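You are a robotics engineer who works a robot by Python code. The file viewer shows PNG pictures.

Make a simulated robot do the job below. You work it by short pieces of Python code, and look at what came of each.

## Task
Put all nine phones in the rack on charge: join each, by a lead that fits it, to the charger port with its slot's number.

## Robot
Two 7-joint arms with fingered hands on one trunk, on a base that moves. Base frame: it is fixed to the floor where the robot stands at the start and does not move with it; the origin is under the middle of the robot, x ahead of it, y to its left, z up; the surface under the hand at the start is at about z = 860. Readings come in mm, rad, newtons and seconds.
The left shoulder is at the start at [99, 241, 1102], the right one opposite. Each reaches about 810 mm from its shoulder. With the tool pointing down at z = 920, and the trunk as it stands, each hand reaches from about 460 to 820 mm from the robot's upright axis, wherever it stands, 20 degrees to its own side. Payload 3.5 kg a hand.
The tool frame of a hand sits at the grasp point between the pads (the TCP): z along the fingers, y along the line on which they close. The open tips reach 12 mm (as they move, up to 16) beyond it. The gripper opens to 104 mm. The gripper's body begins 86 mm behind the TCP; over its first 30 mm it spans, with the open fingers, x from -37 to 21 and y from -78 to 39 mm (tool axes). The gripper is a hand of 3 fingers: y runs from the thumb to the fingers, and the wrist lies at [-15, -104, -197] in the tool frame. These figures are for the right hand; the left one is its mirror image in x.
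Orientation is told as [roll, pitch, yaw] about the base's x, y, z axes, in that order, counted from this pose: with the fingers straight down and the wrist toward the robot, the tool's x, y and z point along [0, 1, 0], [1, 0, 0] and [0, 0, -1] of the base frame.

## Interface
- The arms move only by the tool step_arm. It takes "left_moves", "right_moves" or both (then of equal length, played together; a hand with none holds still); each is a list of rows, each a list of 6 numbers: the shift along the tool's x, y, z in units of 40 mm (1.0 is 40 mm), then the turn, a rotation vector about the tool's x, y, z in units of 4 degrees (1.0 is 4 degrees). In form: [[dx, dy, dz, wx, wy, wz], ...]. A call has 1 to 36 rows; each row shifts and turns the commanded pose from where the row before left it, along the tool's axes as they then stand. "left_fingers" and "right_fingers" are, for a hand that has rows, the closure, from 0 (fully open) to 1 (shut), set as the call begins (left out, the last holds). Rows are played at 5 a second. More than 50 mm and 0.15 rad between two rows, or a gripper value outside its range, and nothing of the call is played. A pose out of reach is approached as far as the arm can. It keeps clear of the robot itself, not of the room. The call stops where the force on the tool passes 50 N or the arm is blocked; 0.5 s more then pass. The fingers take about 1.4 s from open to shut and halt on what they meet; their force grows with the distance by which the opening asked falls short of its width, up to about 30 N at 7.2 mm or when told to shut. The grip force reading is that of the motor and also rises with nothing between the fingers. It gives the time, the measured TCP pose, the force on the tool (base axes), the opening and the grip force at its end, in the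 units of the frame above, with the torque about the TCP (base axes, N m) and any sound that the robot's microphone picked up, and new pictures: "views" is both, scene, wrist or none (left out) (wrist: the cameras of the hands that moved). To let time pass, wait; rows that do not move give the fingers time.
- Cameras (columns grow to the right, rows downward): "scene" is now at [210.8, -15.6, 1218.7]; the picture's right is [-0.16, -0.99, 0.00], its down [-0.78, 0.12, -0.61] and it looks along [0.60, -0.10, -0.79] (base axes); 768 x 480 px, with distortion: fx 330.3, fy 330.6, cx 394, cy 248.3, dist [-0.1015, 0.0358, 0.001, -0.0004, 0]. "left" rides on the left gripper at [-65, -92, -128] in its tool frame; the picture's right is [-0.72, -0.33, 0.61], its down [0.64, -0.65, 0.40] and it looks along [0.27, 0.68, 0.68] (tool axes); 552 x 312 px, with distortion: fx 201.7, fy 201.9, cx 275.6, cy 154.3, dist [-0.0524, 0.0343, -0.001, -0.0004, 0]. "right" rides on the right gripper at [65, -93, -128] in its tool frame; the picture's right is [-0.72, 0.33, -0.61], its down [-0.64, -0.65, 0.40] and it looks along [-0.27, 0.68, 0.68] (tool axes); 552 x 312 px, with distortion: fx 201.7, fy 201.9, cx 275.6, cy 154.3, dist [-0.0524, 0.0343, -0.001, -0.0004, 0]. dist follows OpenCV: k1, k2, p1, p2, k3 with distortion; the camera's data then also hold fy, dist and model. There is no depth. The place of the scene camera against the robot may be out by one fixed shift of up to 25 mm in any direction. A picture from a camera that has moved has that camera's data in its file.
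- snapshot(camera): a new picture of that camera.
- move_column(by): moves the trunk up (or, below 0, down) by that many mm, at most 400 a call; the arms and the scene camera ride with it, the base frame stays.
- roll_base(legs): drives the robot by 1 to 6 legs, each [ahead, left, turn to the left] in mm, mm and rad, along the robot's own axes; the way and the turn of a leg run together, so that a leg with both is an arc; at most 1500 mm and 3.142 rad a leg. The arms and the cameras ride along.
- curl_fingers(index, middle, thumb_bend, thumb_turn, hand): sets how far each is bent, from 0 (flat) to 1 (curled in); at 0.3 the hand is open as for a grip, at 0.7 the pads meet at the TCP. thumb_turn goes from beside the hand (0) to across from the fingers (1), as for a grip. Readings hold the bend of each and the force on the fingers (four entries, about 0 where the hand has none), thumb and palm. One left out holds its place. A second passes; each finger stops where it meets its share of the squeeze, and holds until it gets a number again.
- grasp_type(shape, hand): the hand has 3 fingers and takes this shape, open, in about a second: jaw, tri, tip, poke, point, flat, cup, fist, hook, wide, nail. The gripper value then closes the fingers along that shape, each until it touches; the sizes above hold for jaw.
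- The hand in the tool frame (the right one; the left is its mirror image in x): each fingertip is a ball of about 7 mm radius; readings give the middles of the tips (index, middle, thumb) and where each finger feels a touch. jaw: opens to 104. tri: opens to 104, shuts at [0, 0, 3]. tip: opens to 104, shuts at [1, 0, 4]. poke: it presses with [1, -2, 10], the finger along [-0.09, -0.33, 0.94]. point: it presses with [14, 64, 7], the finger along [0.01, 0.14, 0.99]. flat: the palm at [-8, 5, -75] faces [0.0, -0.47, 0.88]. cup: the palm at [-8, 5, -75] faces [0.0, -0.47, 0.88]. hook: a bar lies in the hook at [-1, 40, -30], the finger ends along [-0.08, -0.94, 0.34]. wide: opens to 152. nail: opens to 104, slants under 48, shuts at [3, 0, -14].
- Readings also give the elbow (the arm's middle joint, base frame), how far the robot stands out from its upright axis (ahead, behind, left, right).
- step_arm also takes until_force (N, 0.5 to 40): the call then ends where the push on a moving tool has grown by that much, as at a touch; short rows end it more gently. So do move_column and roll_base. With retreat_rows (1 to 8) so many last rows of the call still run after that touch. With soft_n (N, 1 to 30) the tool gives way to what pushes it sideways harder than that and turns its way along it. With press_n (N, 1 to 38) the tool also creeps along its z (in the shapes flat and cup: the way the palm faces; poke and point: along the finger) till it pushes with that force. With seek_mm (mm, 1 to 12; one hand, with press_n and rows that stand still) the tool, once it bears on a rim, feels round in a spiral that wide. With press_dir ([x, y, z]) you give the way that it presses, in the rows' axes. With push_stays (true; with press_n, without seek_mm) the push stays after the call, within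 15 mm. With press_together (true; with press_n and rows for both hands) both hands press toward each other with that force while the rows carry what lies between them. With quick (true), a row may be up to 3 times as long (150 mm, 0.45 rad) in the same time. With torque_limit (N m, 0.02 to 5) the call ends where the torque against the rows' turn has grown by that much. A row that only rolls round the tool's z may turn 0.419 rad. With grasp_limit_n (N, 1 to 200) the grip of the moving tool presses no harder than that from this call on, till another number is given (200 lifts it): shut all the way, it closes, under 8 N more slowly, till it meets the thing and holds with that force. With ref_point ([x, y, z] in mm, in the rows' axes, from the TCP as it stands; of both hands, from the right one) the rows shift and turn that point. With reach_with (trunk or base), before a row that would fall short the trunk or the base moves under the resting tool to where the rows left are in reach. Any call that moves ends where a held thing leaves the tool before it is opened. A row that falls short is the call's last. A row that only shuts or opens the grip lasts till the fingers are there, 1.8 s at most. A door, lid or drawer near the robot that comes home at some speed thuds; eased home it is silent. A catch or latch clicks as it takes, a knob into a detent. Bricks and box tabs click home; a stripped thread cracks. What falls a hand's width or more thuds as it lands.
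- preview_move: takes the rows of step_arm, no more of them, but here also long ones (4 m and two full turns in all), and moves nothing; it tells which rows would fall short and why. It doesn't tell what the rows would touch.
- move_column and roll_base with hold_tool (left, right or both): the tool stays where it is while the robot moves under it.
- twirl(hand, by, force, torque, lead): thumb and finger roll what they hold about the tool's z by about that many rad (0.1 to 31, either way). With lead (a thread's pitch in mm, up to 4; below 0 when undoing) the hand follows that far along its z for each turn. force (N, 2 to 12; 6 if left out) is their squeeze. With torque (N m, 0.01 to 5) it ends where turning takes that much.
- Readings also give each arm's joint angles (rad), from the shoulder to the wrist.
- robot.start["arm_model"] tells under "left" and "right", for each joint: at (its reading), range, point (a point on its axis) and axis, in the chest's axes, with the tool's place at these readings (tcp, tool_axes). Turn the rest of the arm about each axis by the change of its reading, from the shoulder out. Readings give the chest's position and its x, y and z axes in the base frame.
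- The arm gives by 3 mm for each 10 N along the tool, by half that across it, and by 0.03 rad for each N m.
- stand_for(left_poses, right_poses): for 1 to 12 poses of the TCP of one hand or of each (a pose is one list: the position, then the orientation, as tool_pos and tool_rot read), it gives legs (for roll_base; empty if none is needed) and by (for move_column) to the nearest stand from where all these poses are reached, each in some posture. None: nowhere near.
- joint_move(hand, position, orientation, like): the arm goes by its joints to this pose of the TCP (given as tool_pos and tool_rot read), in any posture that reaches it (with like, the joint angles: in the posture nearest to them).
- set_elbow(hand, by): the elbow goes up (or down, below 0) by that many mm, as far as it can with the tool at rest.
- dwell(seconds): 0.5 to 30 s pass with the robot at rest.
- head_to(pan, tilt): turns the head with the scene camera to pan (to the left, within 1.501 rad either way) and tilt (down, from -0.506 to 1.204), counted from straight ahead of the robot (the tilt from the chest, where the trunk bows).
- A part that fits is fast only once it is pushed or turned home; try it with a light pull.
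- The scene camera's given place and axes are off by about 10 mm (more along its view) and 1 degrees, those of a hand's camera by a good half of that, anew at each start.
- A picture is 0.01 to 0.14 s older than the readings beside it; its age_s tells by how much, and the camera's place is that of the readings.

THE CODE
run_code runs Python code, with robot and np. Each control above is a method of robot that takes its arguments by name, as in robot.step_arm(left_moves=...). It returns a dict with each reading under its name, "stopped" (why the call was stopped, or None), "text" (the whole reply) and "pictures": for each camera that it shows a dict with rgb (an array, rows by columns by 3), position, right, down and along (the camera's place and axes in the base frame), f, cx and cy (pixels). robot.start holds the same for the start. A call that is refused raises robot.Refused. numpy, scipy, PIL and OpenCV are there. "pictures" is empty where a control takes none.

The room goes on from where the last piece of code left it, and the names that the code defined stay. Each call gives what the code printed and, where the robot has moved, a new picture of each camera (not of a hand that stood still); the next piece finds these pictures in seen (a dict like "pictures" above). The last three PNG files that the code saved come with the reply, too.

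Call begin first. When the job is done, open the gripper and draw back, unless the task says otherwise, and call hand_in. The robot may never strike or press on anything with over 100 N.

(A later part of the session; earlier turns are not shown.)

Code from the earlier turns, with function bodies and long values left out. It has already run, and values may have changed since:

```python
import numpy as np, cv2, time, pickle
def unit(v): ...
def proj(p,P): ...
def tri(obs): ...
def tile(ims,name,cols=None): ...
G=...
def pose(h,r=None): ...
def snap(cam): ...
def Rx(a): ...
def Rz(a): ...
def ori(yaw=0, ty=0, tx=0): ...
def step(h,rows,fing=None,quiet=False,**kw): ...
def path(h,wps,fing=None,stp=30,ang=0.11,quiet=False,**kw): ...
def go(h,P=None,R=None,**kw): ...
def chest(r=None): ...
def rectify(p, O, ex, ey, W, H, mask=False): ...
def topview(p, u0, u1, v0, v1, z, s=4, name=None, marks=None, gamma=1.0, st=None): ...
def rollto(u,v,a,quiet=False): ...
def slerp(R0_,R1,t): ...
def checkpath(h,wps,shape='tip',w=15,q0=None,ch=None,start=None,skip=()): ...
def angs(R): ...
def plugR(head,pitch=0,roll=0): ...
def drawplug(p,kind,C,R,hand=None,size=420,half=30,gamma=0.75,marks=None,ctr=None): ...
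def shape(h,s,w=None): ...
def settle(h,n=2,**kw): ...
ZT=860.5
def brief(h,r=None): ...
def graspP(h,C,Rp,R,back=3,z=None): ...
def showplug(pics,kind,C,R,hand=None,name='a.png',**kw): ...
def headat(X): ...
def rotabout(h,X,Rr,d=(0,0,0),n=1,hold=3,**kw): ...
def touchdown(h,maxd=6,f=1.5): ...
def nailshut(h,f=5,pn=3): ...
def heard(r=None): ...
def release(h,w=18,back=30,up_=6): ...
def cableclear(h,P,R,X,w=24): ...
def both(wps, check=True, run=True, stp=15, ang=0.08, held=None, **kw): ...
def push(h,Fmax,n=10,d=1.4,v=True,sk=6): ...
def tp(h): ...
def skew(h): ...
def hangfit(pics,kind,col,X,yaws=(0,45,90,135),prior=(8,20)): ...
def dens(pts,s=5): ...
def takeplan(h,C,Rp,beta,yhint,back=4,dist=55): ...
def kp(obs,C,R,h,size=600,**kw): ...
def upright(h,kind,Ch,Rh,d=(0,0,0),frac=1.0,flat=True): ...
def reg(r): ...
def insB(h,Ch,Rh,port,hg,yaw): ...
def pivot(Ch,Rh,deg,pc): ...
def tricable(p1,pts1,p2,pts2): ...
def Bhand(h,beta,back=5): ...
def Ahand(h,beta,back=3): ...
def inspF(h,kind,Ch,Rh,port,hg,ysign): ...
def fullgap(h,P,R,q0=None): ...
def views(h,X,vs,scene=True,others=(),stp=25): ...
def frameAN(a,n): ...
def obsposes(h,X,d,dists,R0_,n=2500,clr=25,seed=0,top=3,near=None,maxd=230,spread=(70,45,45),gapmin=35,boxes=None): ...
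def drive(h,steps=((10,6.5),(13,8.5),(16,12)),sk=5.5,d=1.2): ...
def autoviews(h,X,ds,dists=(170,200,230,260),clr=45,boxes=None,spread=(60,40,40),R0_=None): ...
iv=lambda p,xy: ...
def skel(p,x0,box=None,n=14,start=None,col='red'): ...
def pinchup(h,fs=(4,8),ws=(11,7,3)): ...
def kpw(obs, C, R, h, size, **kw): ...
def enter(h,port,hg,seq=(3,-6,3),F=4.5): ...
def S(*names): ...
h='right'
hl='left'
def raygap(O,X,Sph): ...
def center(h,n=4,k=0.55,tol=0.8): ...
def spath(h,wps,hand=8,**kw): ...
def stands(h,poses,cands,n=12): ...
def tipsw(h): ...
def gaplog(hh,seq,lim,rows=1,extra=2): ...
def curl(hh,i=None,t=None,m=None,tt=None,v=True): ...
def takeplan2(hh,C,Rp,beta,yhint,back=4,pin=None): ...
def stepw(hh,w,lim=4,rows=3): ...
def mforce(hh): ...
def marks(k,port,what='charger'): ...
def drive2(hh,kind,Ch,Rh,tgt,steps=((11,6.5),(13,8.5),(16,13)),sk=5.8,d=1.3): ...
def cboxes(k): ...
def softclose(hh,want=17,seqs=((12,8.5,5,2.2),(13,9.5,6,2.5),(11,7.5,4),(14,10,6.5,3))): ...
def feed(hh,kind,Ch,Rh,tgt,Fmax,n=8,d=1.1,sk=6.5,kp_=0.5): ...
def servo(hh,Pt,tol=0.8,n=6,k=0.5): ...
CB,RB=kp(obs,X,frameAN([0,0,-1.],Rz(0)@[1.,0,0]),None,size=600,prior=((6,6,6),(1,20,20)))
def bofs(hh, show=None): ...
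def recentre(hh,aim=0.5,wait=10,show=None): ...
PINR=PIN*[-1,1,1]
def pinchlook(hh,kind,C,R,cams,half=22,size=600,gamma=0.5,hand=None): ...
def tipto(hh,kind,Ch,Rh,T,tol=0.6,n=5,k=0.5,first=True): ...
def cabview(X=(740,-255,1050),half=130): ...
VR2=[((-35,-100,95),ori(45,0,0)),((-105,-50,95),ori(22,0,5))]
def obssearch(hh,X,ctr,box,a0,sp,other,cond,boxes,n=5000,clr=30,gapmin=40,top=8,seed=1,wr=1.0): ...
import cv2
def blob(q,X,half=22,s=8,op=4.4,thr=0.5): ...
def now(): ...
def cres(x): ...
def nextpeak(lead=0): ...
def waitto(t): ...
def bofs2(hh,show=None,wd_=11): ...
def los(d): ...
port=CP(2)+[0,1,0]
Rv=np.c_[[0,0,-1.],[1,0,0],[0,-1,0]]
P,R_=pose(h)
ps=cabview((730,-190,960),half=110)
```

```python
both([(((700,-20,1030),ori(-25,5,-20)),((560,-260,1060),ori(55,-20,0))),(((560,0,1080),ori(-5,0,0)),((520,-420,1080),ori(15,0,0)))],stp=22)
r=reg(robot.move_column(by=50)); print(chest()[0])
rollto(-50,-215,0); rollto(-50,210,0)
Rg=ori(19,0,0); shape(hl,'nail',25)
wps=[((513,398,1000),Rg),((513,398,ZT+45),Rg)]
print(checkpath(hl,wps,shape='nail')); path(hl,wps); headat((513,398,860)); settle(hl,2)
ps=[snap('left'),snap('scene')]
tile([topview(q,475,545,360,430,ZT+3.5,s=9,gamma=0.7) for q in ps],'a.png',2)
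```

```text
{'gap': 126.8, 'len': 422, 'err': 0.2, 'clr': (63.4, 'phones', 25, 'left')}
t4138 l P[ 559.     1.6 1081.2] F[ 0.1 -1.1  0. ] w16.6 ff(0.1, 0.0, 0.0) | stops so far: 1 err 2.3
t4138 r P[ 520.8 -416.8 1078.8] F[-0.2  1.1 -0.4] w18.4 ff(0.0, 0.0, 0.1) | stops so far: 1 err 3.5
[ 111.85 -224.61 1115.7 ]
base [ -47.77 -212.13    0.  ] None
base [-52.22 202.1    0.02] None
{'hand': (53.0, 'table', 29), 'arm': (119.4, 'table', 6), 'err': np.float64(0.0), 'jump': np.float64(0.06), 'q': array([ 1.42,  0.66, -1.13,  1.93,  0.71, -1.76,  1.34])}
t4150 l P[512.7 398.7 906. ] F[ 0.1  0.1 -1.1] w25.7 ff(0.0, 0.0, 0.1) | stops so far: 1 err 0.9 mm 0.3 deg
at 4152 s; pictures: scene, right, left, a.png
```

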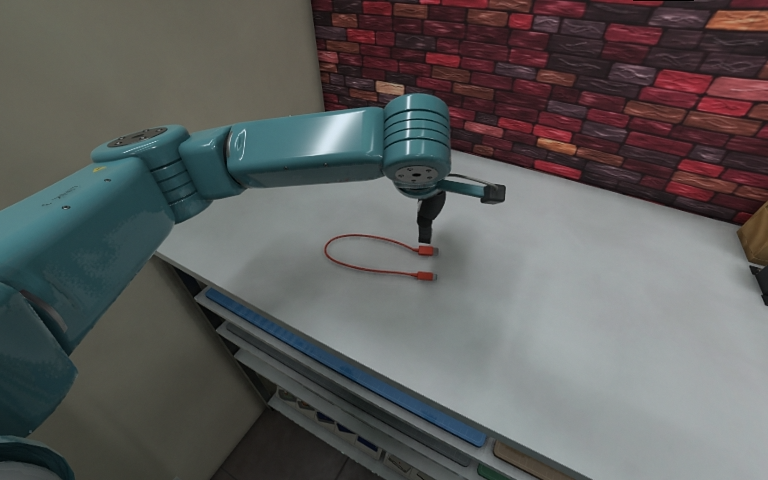

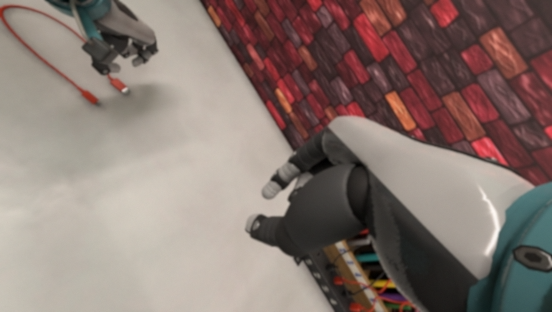

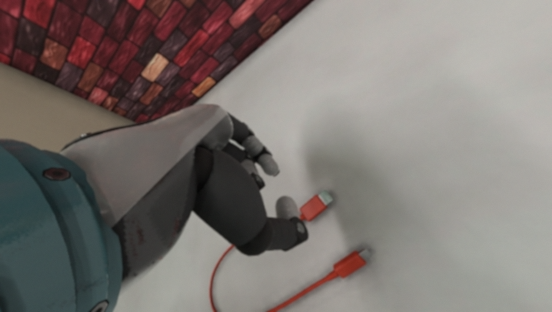

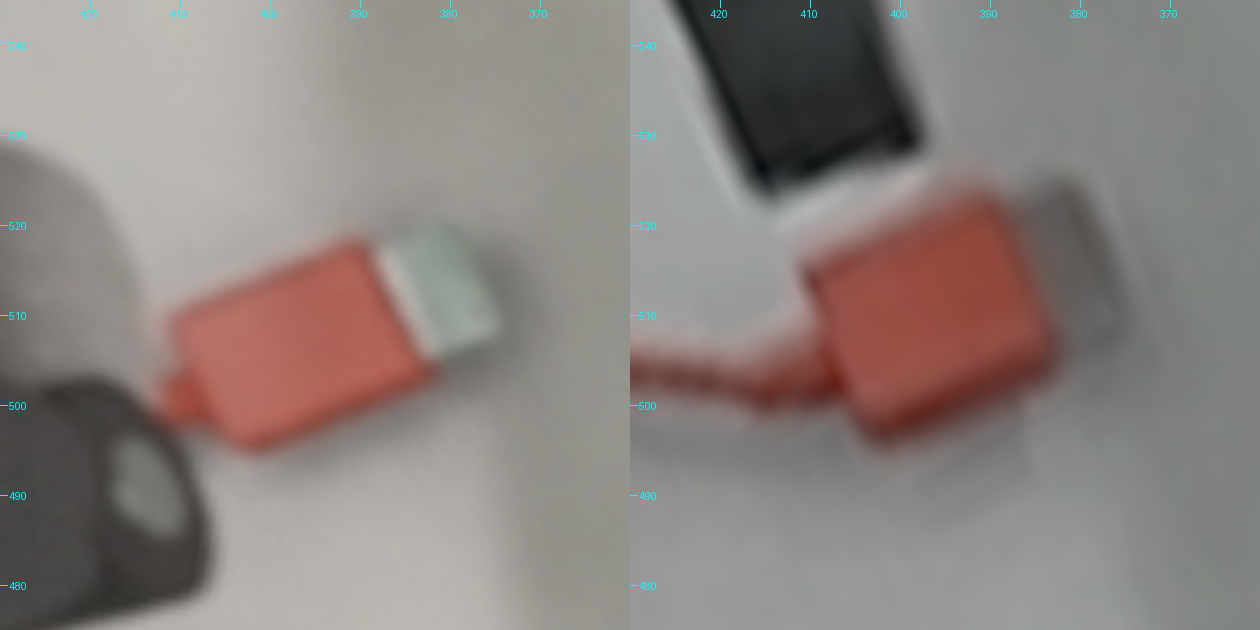

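```python
Cb=np.array([507.4,396.3,ZT+3.5]); Rp=plugR(-67); Rg=ori(23,0,0)
Pg=graspP(hl,Cb,Rp,Rg,back=2,z=ZT+13); print(Pg,G.r['left_fingertips'])
go(hl,Pg+[0,0,14],Rg,stp=6,quiet=True); servo(hl,Pg+[0,0,14]); go(hl,Pg,Rg,stp=3,until_force=3); servo(hl,Pg)
ps=[snap('left'),snap('scene')]
t=np.array(G.r['left_fingertips']); Pn,Rn=pose(hl); tw=Pn+t@Rn.T; print(tw[[0,2]])
tile([topview(q,475,545,360,430,ZT+3.5,s=9,gamma=0.7,marks=[tw[0],tw[2],(tw[0]+tw[2])/2]) for q in ps],'a.png',2)
touchdown(hl,maxd=8); nailshut(hl)
P,R_=pose(hl); go(hl,P+[0,0,24],R_,stp=6); tp(hl)
```

```text
[506.09 400.15 858.55] [[-2.4, 19.4, -14.6], [9.0, -4.8, -46.9], [-1.7, -20.0, -15.3]]
servo 2 [-0.1 -0.4 -0.6]
t4157 l P[505.5 400.3 860. ] F[0.4 0.8 0.2] w25.7 ff(0.0, 0.0, 0.1) | stops so far: 1 err 1.6 mm 0.3 deg
servo 5 [0.3 0.9 0.2]
[[525.1  406.5  873.36]
 [488.61 391.62 873.94]]
down t4168 l P[506.5 400.2 854.7] F[-0.6 -0.9  3.3] w25.0 ff(2.0, 0.1, 0.1) | stops so far: 1 [[-5.8, 14.7, -6.5], None, None]
press t4169 l P[506.3 400.  854.7] F[ 0.9 -1.3  2.5] w25.2 ff(2.3, 0.0, 0.0) | stops so far: 1 [[-6.4, 15.8, -6.2], None, None]
shut t4171 l P[506.7 400.6 854.4] F[-0.6  0.3  2.8] w11.8 ff(9.1, 0.1, 5.5) | stops so far: 1 [[-4.4, 9.9, -10.5], None, [-3.0, -8.8, -14.9]] [[-2.6, 11.5, -14.2], [9.1, -3.3, -54.5], [-3.5, -14.7, -16.1]]
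t4172 l P[506.1 400.5 875.8] F[0.3 0.2 0.2] w11.6 ff(5.2, 0.0, 5.0) | stops so far: 1 err 2.7 mm 0.2 deg
left nail [0.74, 0.99, 0.5, 1.0] [[-3.1, 11.9, -12.7], [9.3, -2.7, -57.3], [-3.5, -14.7, -16.1]] 11.6 [5.2, 5.0] [[-2.7, 8.2, -12.7], None, [-3.0, -7.5, -14.9]]
at 4172 s; pictures: scene, left, a.png
```

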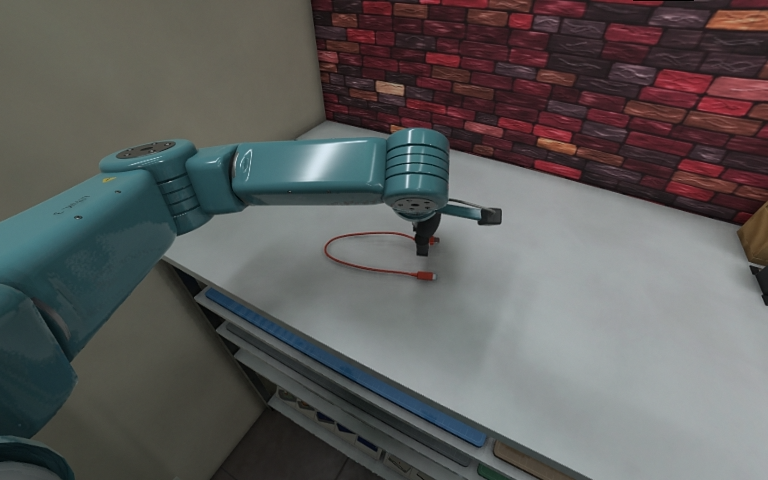

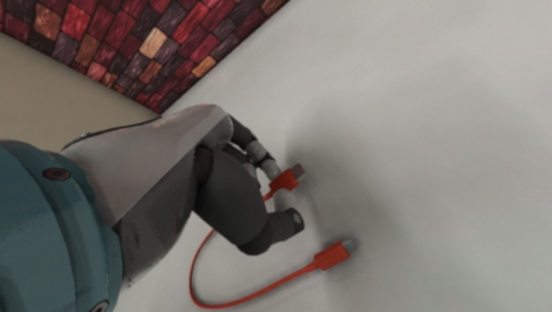

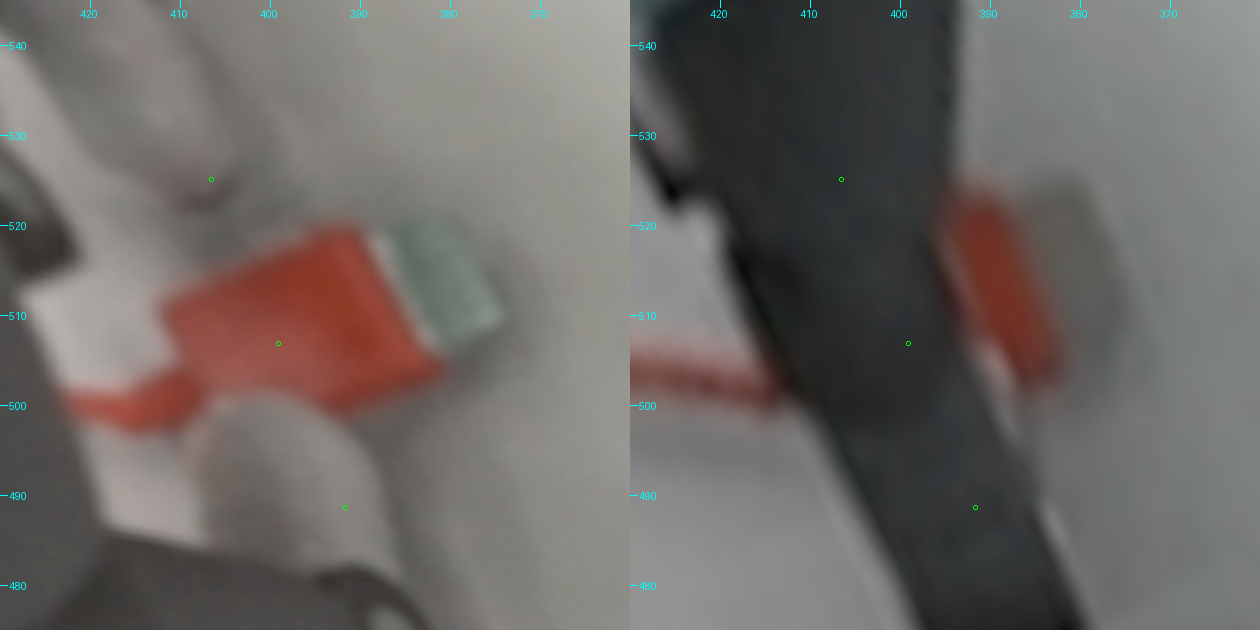

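```python
step(hl,[[0]*6]*2,fing=1.0,grasp_limit_n=7,quiet=True); tp(hl)
wps=[((495,380,1000),ori(10,0,0)),((480,350,1150),ori(-10,0,0)),((480,330,1240),ori(-25,0,0))]
print(checkpath(hl,wps,shape='nail')); path(hl,wps,stp=12); tp(hl)
rollto(-70,80,0); print(brief(hl),brief(h))
wps=[((470,90,1250),ori(-25,0,0))]; print(checkpath(hl,wps,shape='nail'),fullgap(hl,np.array(wps[0][0],float),wps[0][1])); path(hl,wps,stp=10)
headat((490,120,1040)); reg(robot.dwell(seconds=5))
```

```text
left nail [0.74, 1.0, 0.5, 1.0] [[-3.4, 11.9, -14.1], [9.2, -3.2, -57.6], [-3.5, -14.7, -16.1]] 11.0 [6.6, 6.1] [[-2.9, 7.3, -13.2], None, [-3.4, -9.1, -15.0]]
{'hand': (44.1, 'table', 29), 'arm': (151.0, 'table', 6), 'err': np.float64(0.0), 'jump': np.float64(0.1), 'q': array([ 2.18,  0.43, -0.98,  1.38,  1.45, -1.82,  0.52])}
t4180 l P[ 482.   328.7 1240.1] F[-0.3  0.6  0.3] w10.9 ff(7.4, 0.0, 6.4) | stops so far: 1 err 2.4 mm 0.5 deg
left nail [0.74, 1.0, 0.5, 1.0] [[-3.4, 11.9, -14.1], [9.2, -3.2, -57.6], [-3.5, -14.7, -16.1]] 10.9 [7.4, 6.4] [[-1.3, 7.2, -13.0], None, [-3.3, -8.9, -16.0]]
base [-70.78  82.93   0.  ] None
t4182 l P[ 464.9  196.4 1240.8] F[0.3 0.6 1. ] w10.9 ff(7.5, 0.0, 6.4) | stops so far: 1 t4182 r P[ 436.1  -51.5 1127.7] F[-0.2 -1.1  0.6] w18.4 ff(0.0, 0.0, 0.0) | stops so far: 1
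{'hand': (363.5, 'wall', 25), 'arm': (286.7, 'table', 2), 'err': np.float64(0.0), 'jump': np.float64(0.06), 'q': array([ 2.31,  0.14, -1.11,  1.11,  1.45, -1.73,  0.59])} (103.1, np.float64(0.0))
t4185 l P[ 469.7   90.5 1248.2] F[-0.4  0.1 -0.2] w10.9 ff(7.5, 0.0, 6.5) | stops so far: 1 err 1.9 mm 0.2 deg
at 4192 s; pictures: scene, right, left
```

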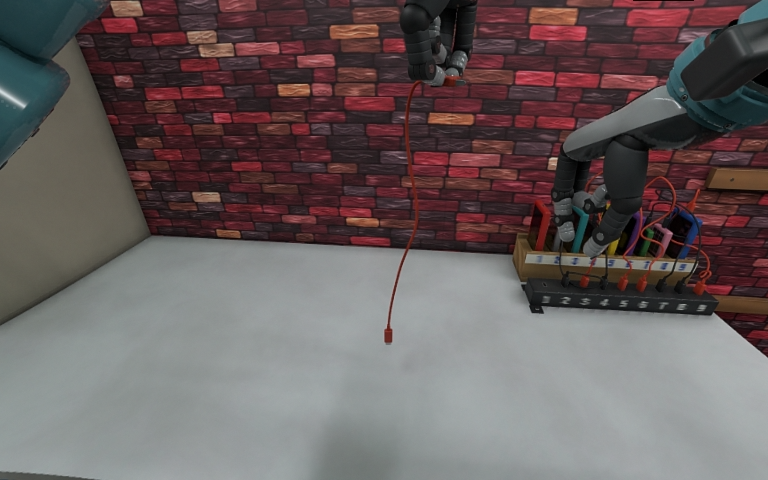

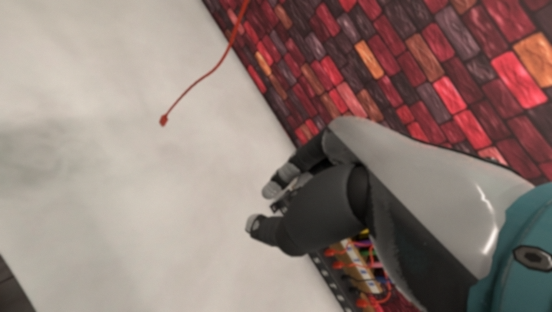

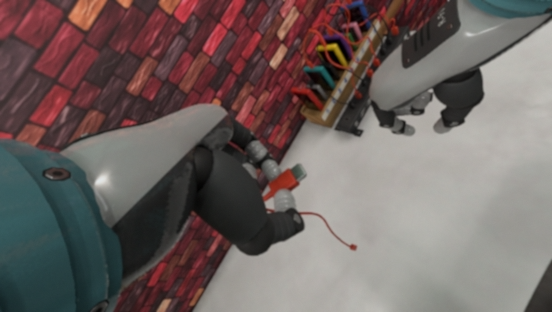

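```python
ps=[snap('scene'),snap('right'),snap('left')]
X=tri([(ps[0],(388.5,336)),(ps[1],(164,120)),(ps[2],(353,247))]); print(X); X=X[0]
go(h,(470,-60,1020),ori(35,0,0),stp=20,quiet=True)
pp=views(h,X,VR2)
C,R=hangfit(pp,'C','red',X)
showplug(pp,'C',C,R,None,half=28,size=600,gamma=0.7)
```

```text
(array([505.17, 143.33, 919.48]), [array([-0.4, -0.5]), array([-0.4,  0.4]), array([-0.1, -0.2])])
view [576.  58. 879.] cable 87.1 gap (154.2, np.float64(0.0)) (19.0, 'table', 28) 0.0 True
view [492.  61. 873.] cable 49.0 gap (146.5, np.float64(0.0)) (10.1, 'table', 28) 0.1 True
hang [503.1 139.1 923.2] axis [-0.04 -0.03 -1.  ] normal [ 1.    0.05 -0.04] nyaw 3 cost 122
at 4199 s; pictures: scene, right, a.png
```

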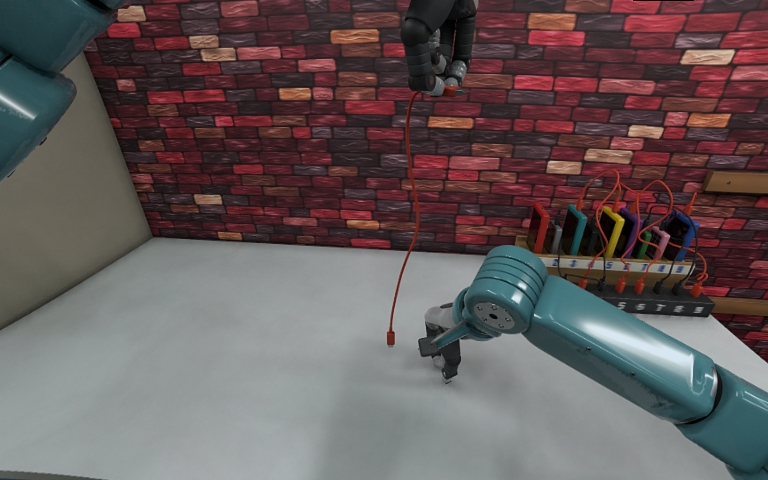

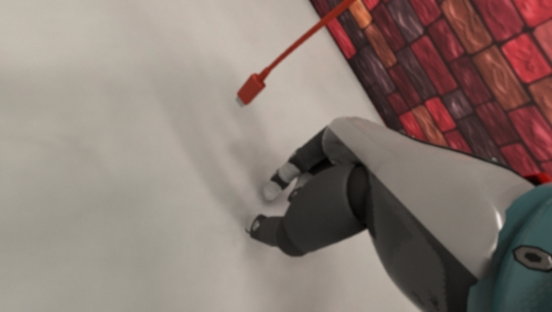

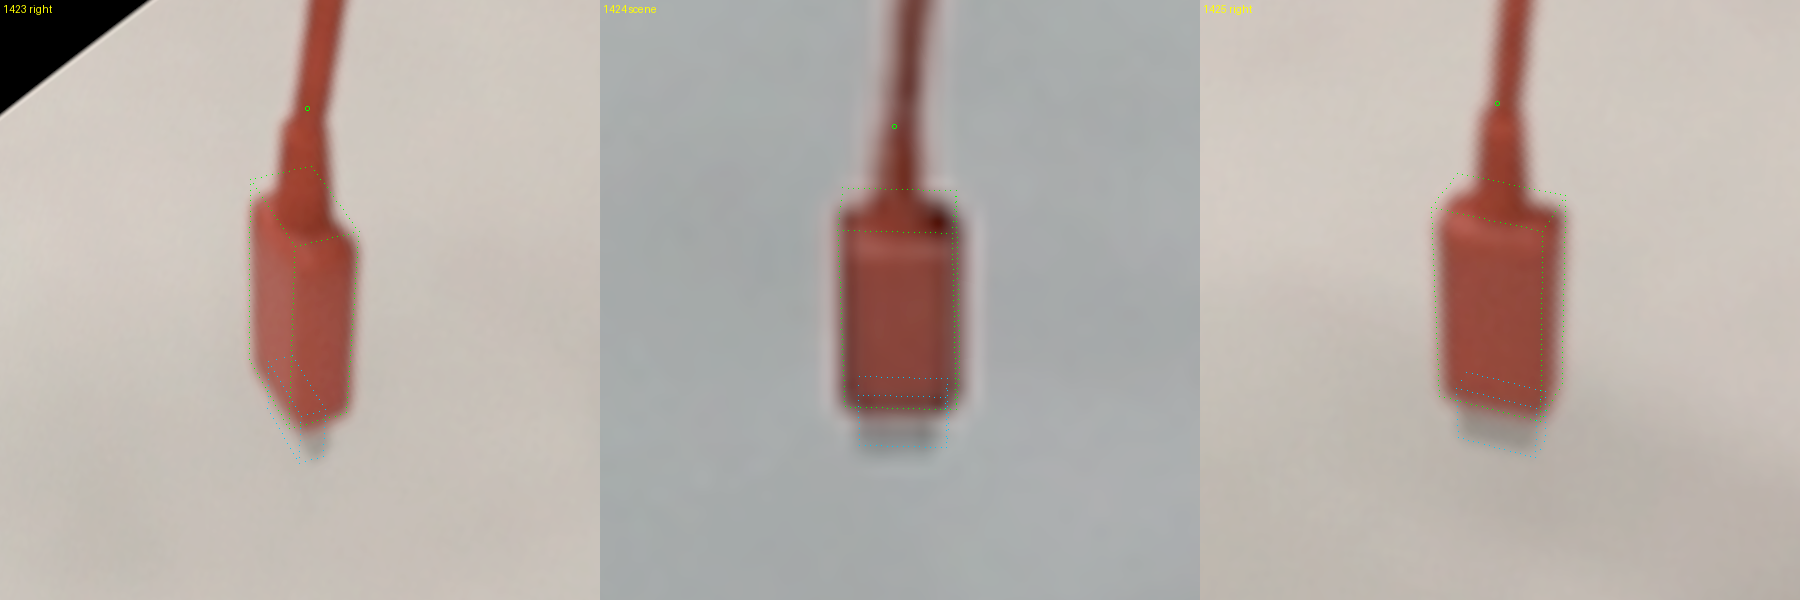

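```python
go(h,(470,-20,950),ori(25,0,0),stp=15,quiet=True)
for dv,yw in ((0,0),(-60,0),(-60,15),(0,20)):
    Pl=np.array([470,90+dv,1270.]); cp=checkpath(hl,[(Pl,ori(-25+yw,0,0))],shape='nail')
    Pt,Rt,ap=takeplan2(h,C+[0,dv,22],Rz(yw)@R,35,(1,0,0),2.5,PINR); cq=checkpath(h,[((420,Pt[1],990),ori(15,-20,0)),(Pt-ap*55,Rt),(Pt,Rt)])
    print(dv,yw,cp['err'],cp['q'].round(2),angs(Rt).round(0),cq['err'],cq['q'].round(2))
```

```text
0 0 0.1 [ 2.37  0.12 -1.15  1.02  1.5  -1.72  0.55] [  5. -36.   3.] 284.0 [ 1.82 -0.38 -1.57  0.9   0.79 -1.83  0.88]
-60 0 0.1 [ 2.41 -0.08 -1.17  0.8   1.48 -1.68  0.53] [  5. -36.   3.] 0.3 [ 1.8  -0.15 -1.55  1.23  0.78 -1.91  0.93]
-60 15 0.2 [ 2.46 -0.14 -1.24  0.76  1.42 -1.74  0.75] [ 20. -36.   3.] 0.0 [ 1.81 -0.02 -1.55  1.46  0.76 -1.8   0.83]
0 20 0.0 [ 2.43  0.05 -1.24  1.    1.42 -1.81  0.86] [ 25. -36.   3.] 0.1 [ 1.79 -0.19 -1.53  1.28  0.73 -1.74  0.74]
at 4201 s; pictures: scene, right
```

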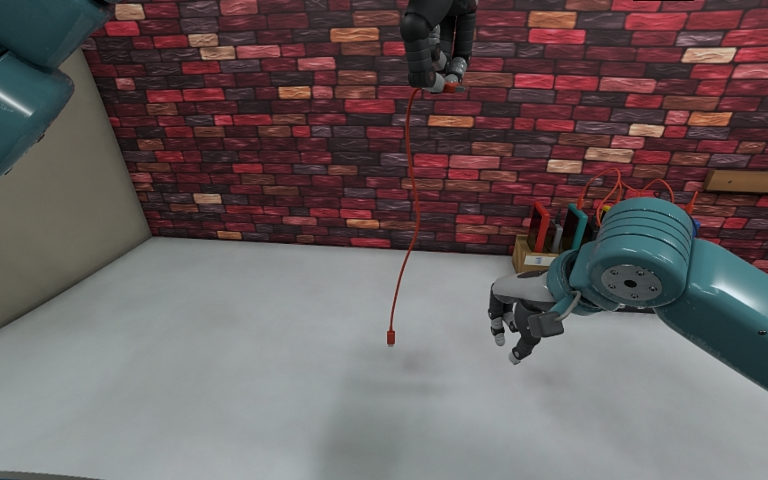

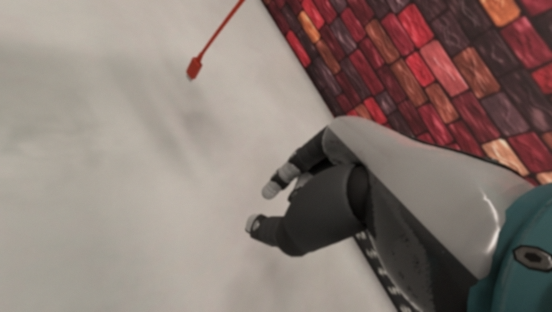

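```python
go(h,(470,-70,960),ori(30,0,0),stp=15,quiet=True)
print(checkpath(hl,[((485,55,1274),ori(0,0,0))],shape='nail'))
go(hl,(485,55,1274),ori(0,0,0),stp=4); reg(robot.dwell(seconds=8))
def redblob(q,X,half=35,s=6):
    v=unit(X-q['position']); up=np.array([0,0,1.]) if abs(v[2])<0.93 else np.array([1.,0,0]); ex=unit(np.cross(v,up)); ey=np.cross(v,ex)
    a=rectify(q,X-ex*half-ey*half,ex/s,ey/s,2*half*s,2*half*s).astype(float); m=((a[...,0]-a[...,1])>45).astype(np.uint8); k=int(5*s)|1
    m=cv2.morphologyEx(m,cv2.MORPH_OPEN,cv2.getStructuringElement(cv2.MORPH_ELLIPSE,(k,k))); n,lab,st,cen=cv2.connectedComponentsWithStats(m)
    i=1+np.argmin(np.linalg.norm(cen[1:]-half*s,axis=1)); c=cen[i]+0.5
    return proj(q,X+ex*(c[0]/s-half)+ey*(c[1]/s-half))
Xe=np.array([495,113,948.]); q=snap('scene'); q2=snap('right')
X=tri([(q,redblob(q,Xe)),(q2,redblob(q2,Xe))]); print(X); X=X[0]
pp=views(h,X,VR2)
C,R=hangfit(pp,'C','red',X)
showplug(pp,'C',C,R,None,half=28,size=600,gamma=0.7)
```

```text
{'hand': (341.5, 'wall', 25), 'arm': (297.5, 'table', 1), 'err': np.float64(0.2), 'jump': np.float64(0.22), 'q': array([ 2.48, -0.15, -1.28,  0.67,  1.38, -1.78,  0.81])}
t4206 l P[ 483.8   54.9 1273.9] F[ 1.   0.5 -0.2] w10.9 ff(7.4, 0.0, 6.3) | stops so far: 1 err 1.2 mm 0.3 deg
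(array([494.55, 114.03, 946.04]), [array([-0. , -0.3]), array([-0.4,  0.2])])
view [566.  28. 906.] cable 87.1 gap (153.3, np.float64(0.2)) (45.5, 'table', 28) 0.0 True
view [482.  31. 899.] cable 49.0 gap (147.0, np.float64(0.0)) (36.7, 'table', 28) 0.0 True
hang [493.2 111.  947.2] axis [-0.05 -0.03 -1.  ] normal [ 1.    0.04 -0.05] nyaw 2 cost 145
at 4219 s; pictures: scene, right, left, a.png
```

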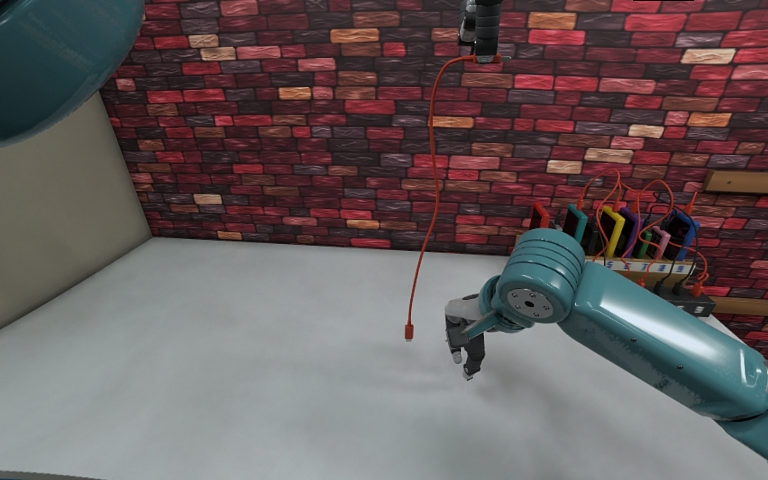

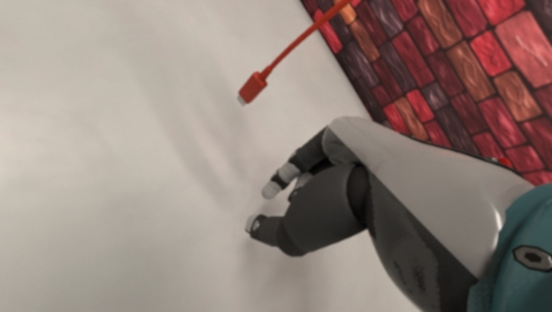

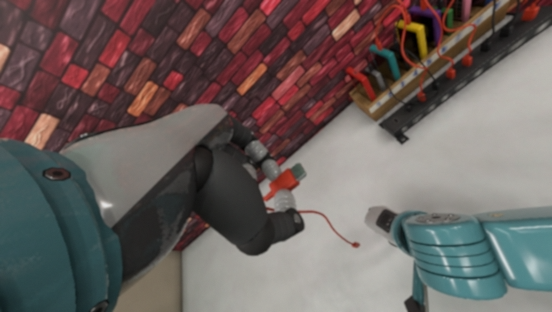

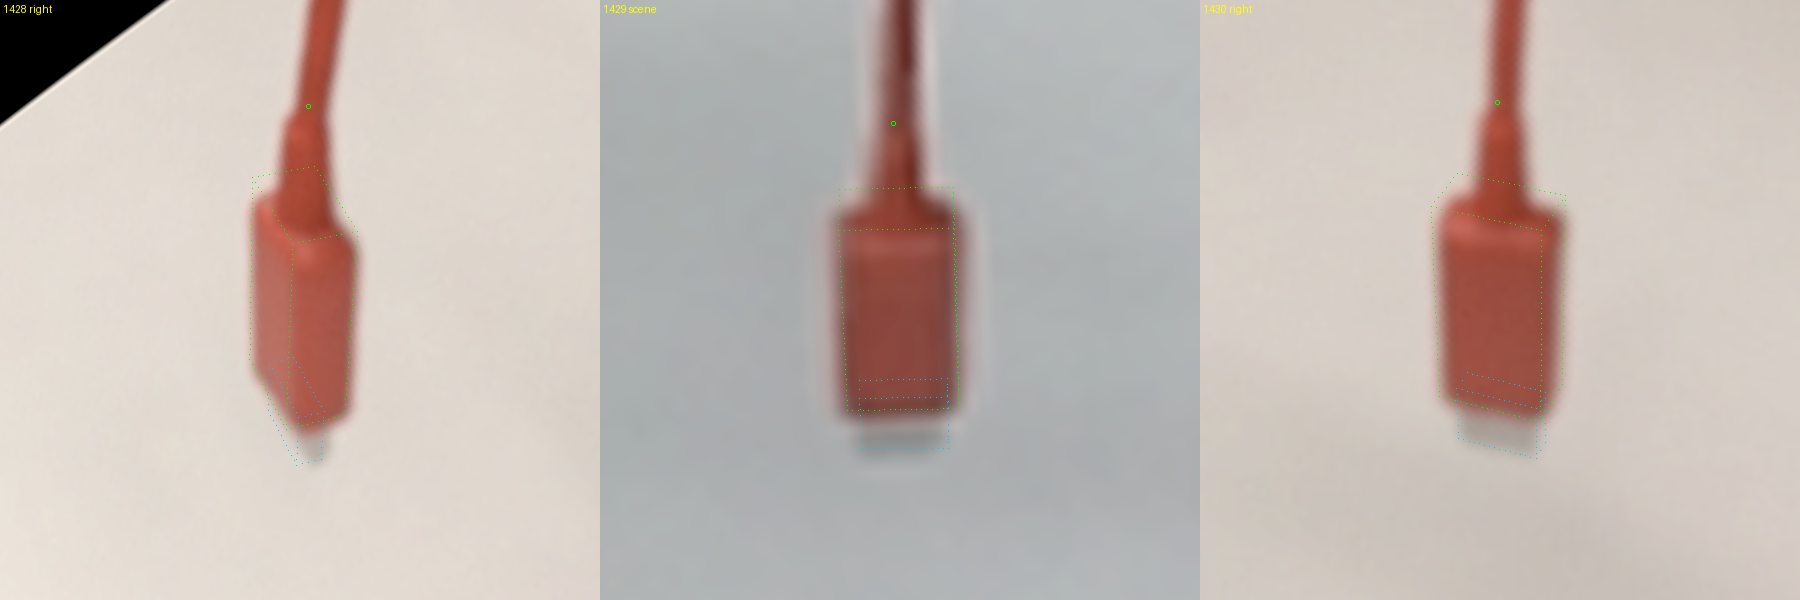

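```python
C=C+[0.3,0,-1.2]; R=np.c_[[0,0,-1.],Rz(2)@[0,1,0],Rz(2)@[1,0,0]]
Pt,Rt,ap=takeplan2(h,C,R,35,(1,0,0),2.5,PINR); print(Pt,angs(Rt))
cands=[(-70,83,0,0),(-70,160,0,0),(-70,130,-0.2,0),(-70,180,-0.2,0),(-60,160,-0.1,0),(-70,200,-0.3,0)]
o=stands(h,[(Pt-ap*55,Rt),(Pt,Rt)],cands,n=5); print(); o=stands(hl,[(pose(hl)[0],ori(-20,0,0))],cands,n=5)
```

```text
[493.99 112.47 951.82] [  2. -35.   0.]
(-70, 83, 0, 0) (-100.0, array([ 1.73, -0.35, -1.36,  0.99,  0.57, -1.96,  0.95]))
(-70, 160, 0, 0) (0.2, array([ 2.16, -0.21, -1.96,  1.31,  1.29, -1.65,  1.21]))
(-70, 130, -0.2, 0) (-100.0, array([ 2.22, -0.35, -2.  ,  0.93,  1.47, -1.66,  1.35]))
(-70, 180, -0.2, 0) (-100.0, array([ 1.86, -0.35, -1.57,  1.13,  0.8 , -1.8 ,  0.92]))
(-60, 160, -0.1, 0) (0.11, array([ 1.88, -0.29, -1.6 ,  1.2 ,  0.86, -1.88,  1.02]))
(-70, 200, -0.3, 0) (-100.0, array([ 1.99, -0.35, -1.77,  1.08,  1.09, -1.71,  1.05]))

(-70, 83, 0, 0) (0.35, array([ 2.49, -0.06, -1.31,  0.74,  1.58, -1.65,  0.53]))
(-70, 160, 0, 0) (-100.0, array([ 2.59, -0.35, -1.57,  0.34,  1.84, -1.55,  0.44]))
(-70, 130, -0.2, 0) (0.15, array([ 2.37,  0.07, -1.07,  0.95,  1.28, -1.86,  0.7 ]))
(-70, 180, -0.2, 0) (0.32, array([ 2.59, -0.08, -1.59,  0.67,  1.75, -1.61,  0.64]))
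(-60, 160, -0.1, 0) (0.24, array([ 2.55, -0.16, -1.4 ,  0.62,  1.62, -1.65,  0.6 ]))
(-70, 200, -0.3, 0) (0.29, array([ 2.52,  0.02, -1.42,  0.79,  1.54, -1.71,  0.74]))
at 4219 s; pictures: none, as the robot has not moved
```

```python
for Pl,a in (((460,10,1262),(-45,0,0)),((460,10,1262),(-45,10,0)),((450,0,1262),(-35,0,-10)),((470,0,1262),(-50,10,-10))):
    cp=checkpath(hl,[(Pl,ori(*a))],shape='nail'); print(Pl,a,cp['err'],cp['q'].round(2))
for dv in (-50,-70):
    Pt,Rt,ap=takeplan2(h,C+[10,dv,-12],R,35,(1,0,0),2.5,PINR); o=stands(h,[(Pt-ap*45,Rt),(Pt,Rt)],[(-70,83,0,0)],n=5)
```

```text
(460, 10, 1262) (-45, 0, 0) 0.1 [ 2.39 -0.07 -1.2   0.78  1.68 -1.57  0.22]
(460, 10, 1262) (-45, 10, 0) 0.0 [ 2.43 -0.09 -1.26  0.84  1.61 -1.57  0.2 ]
(450, 0, 1262) (-35, 0, -10) 0.1 [ 2.39  0.07 -1.25  1.18  1.55 -1.43  0.63]
(470, 0, 1262) (-50, 10, -10) 0.1 [ 2.36  0.04 -1.23  1.08  1.57 -1.38  0.23]
(-70, 83, 0, 0) (0.06, array([ 1.79, -0.22, -1.53,  1.18,  0.74, -1.92,  0.98]))
(-70, 83, 0, 0) (0.13, array([ 1.88, -0.15, -1.65,  1.27,  0.89, -1.87,  1.07]))
at 4219 s; pictures: none, as the robot has not moved
```

```python
path(h,[((470,-40,930),ori(25,0,0)),((470,-140,965),ori(30,0,0))],stp=15,quiet=True)
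go(hl,(452,-5,1270),ori(-42,0,-10),stp=4); reg(robot.dwell(seconds=8)); headat((490,40,1020))
Xe=np.array([492,37,945.]); q=snap('scene'); q2=snap('right')
X=tri([(q,redblob(q,Xe)),(q2,redblob(q2,Xe))]); print(X); X=X[0]
pp=views(h,X,VR2)
C,R=hangfit(pp,'C','red',X)
showplug(pp,'C',C,R,None,half=28,size=600,gamma=0.7)
```

```text
t4226 l P[ 453.    -6.1 1269.6] F[-0.   0.5  0.7] w10.9 ff(7.4, 0.0, 6.6) | stops so far: 1 err 1.6 mm 0.4 deg
(array([497.67,  35.48, 943.63]), [array([0.1, 0.3]), array([ 0.3, -0.2])])
view [569. -50. 904.] cable 87.1 gap (161.5, np.float64(0.2)) (43.1, 'table', 28) 0.0 True
view [485. -47. 897.] cable 49.0 gap (145.7, np.float64(0.0)) (34.3, 'table', 28) 0.0 True
hang [496.6  34.9 944.9] axis [-0.04 -0.01 -1.  ] normal [ 0.99  0.11 -0.04] nyaw 6 cost 138
at 4240 s; pictures: scene, right, left, a.png
```

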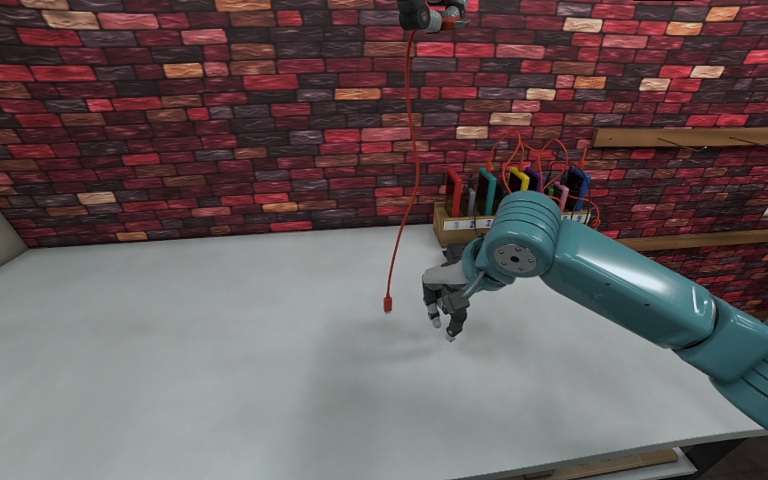

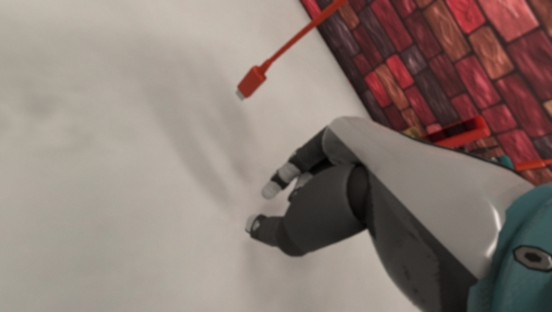

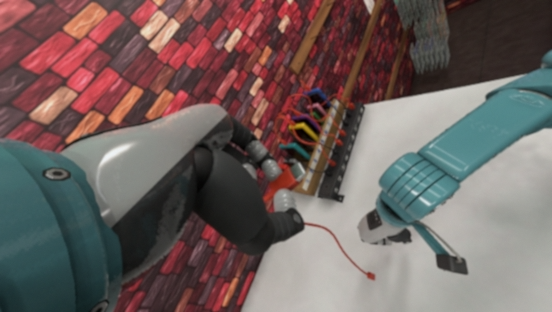

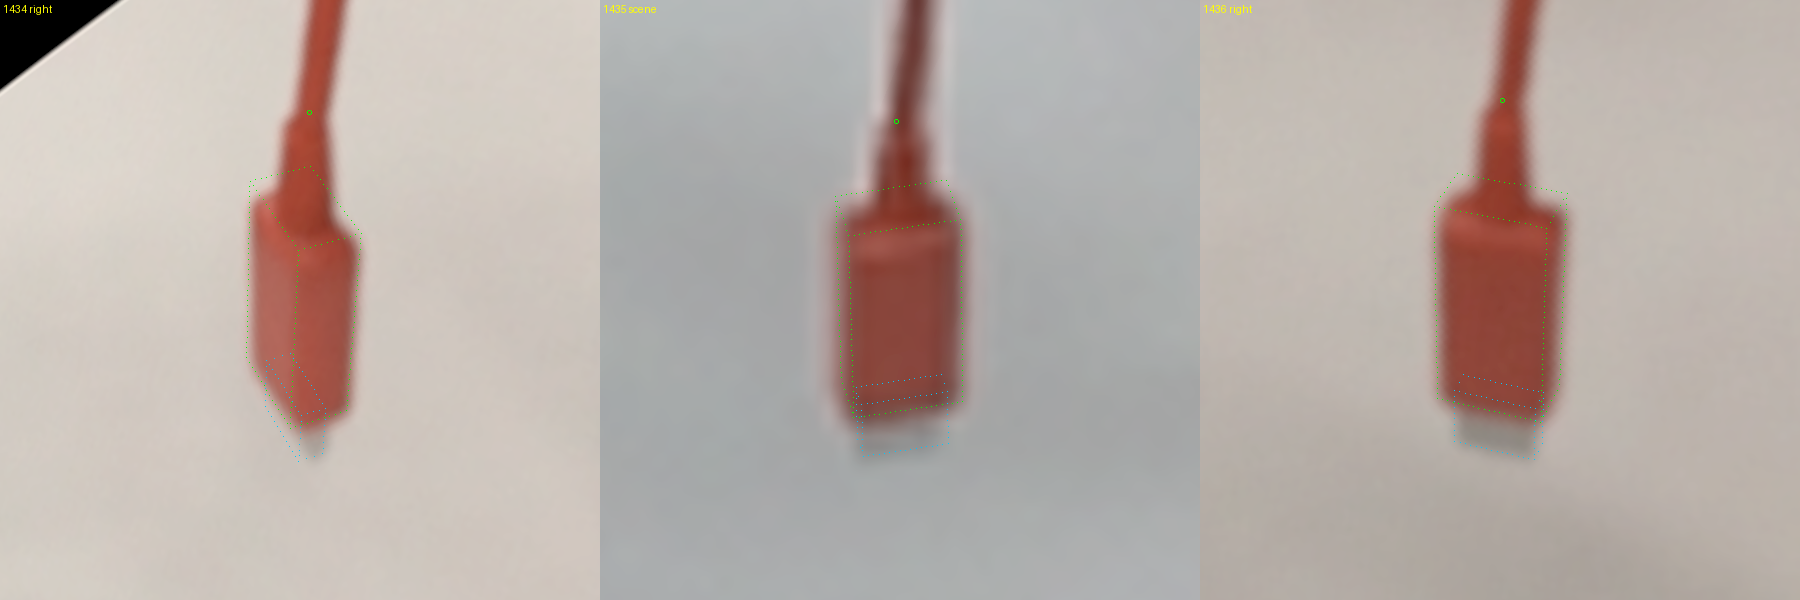

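```python
C=C+[0.2,0,-1.3]; R=np.c_[[0,0,-1.],Rz(6)@[0,1,0],Rz(6)@[1,0,0]]
Pt,Rt,ap=takeplan2(h,C,R,35,(1,0,0),2.5,PINR); print(Pt,angs(Rt),ap)
wps=[((420,-50,945),ori(18,-10,0)),((410,50,955),ori(10,-28,0)),((450,85,952),Rt),(Pt-ap*45,Rt)]
print(checkpath(h,wps+[(Pt,Rt)]))
P0,R0_=pose(h)
for Pw,Rw in wps:
    cc=[cableclear(h,P0+(np.array(Pw)-P0)*t,slerp(R0_,Rw,t),C) for t in (0.25,0.5,0.75,1)]; fg=fullgap(h,np.array(Pw,float),Rw); print(cc,fg); P0,R0_=np.array(Pw,float),Rw
    assert min(cc)>15 and fg[0]>20
shape(h,'tip',24); spath(h,wps,stp=18,quiet=True)
go(h,Pt-ap*16,Rt,stp=6,quiet=True); go(h,Pt,Rt,stp=3,quiet=True); servo(h,Pt); stepw(h,15); settle(h,10)
ps=pinchlook(h,'C',C,R,('right','scene','left'),half=22,gamma=0.65)
```

```text
[497.1   36.42 949.41] [  6. -35.  -0.] [ 0.1  -0.99  0.  ]
{'hand': (45.6, 'table', 28), 'arm': (110.9, 'table', 6), 'err': np.float64(0.0), 'jump': np.float64(0.15), 'q': array([ 1.88,  0.06, -1.66,  1.53,  0.88, -1.84,  1.06])}
[46.2, 48.7, 56.2, 67.2] (139.6, np.float64(0.0))
[53.1, 46.4, 44.7, 54.2] (131.4, np.float64(0.0))
[50.8, 50.6, 52.7, 55.8] (119.4, np.float64(0.0))
[52.0, 49.9, 49.8, 51.7] (135.1, np.float64(0.1))
servo 2 [-0.2 -0.2  0.6]
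w 15 gap 30.6 [ 0.9 14.3  4.4] [  0.1 -16.3   3.3] 16.5 [0.0, 0.0] None
[[  0.9  14.3   4.4]
 [  0.1 -16.3   3.3]]
at 4252 s; pictures: scene, right, a.png
```

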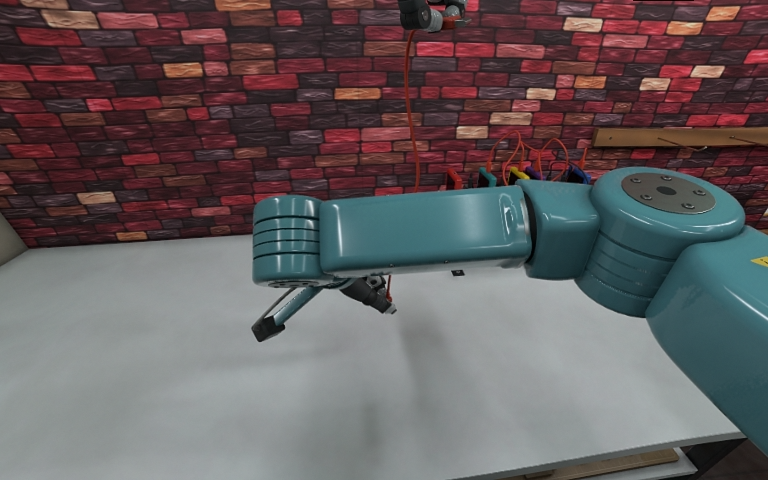

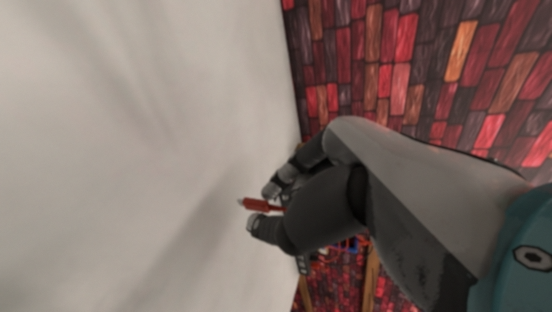

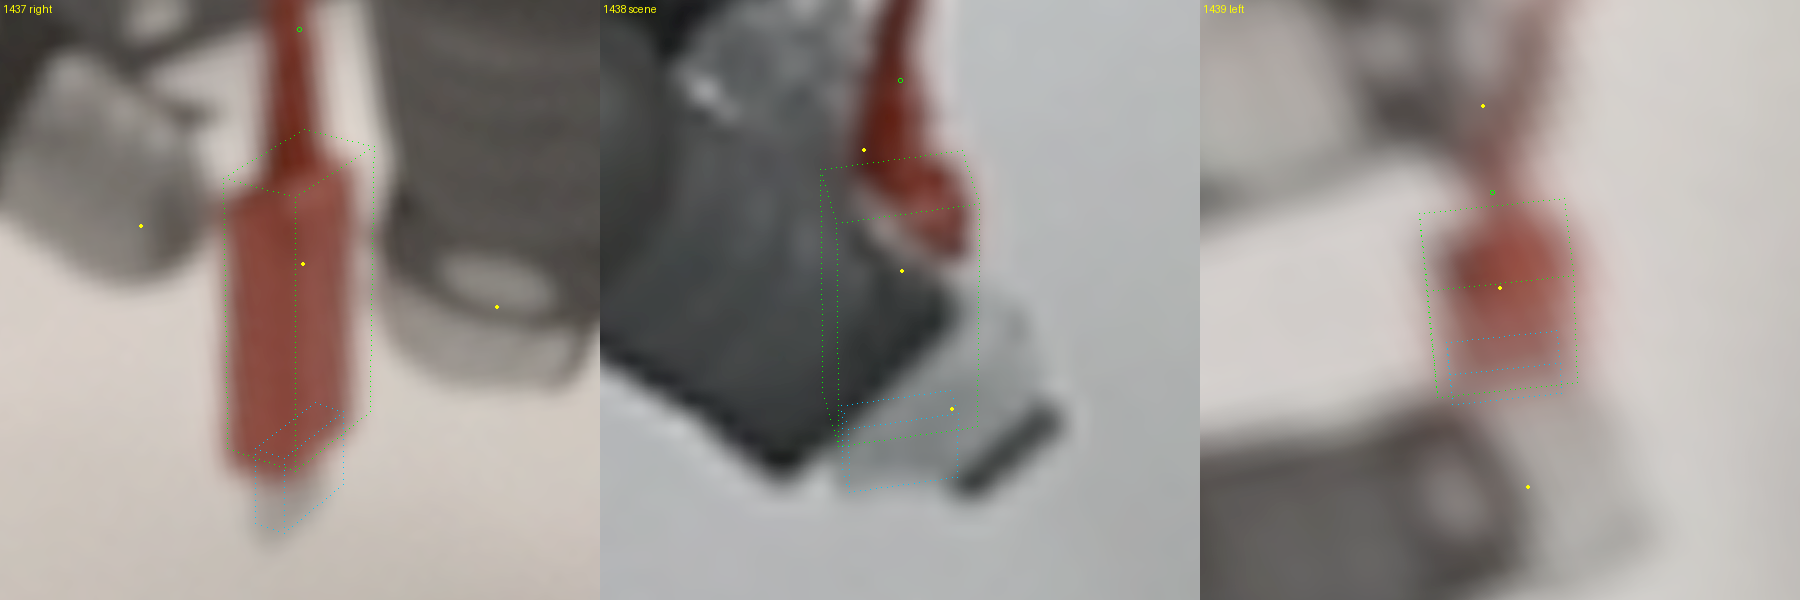

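```python
settle(h,4); stepw(h,5); stepw(h,1.8)
ps=pinchlook(h,'C',C+[0,0,-1],R,('right','scene','left'),half=22,gamma=0.65)
```

```text
w 5 gap 15.8 [1.2 6.9 2.7] [ 0.1 -8.9  3.8] 3.2 [2.2, 2.1] [[1.1, 4.2, 3.6], None, [-0.3, -2.5, 3.5]]
w 1.8 gap 15.7 [1.  7.3 4.2] [ 0.5 -8.4  2.5] 1.8 [2.6, 2.6] [[0.4, 4.2, 3.8], None, [0.7, -2.8, 3.6]]
[[ 1.   7.3  4.2]
 [ 0.5 -8.4  2.5]]
at 4256 s; pictures: scene, right, a.png
```

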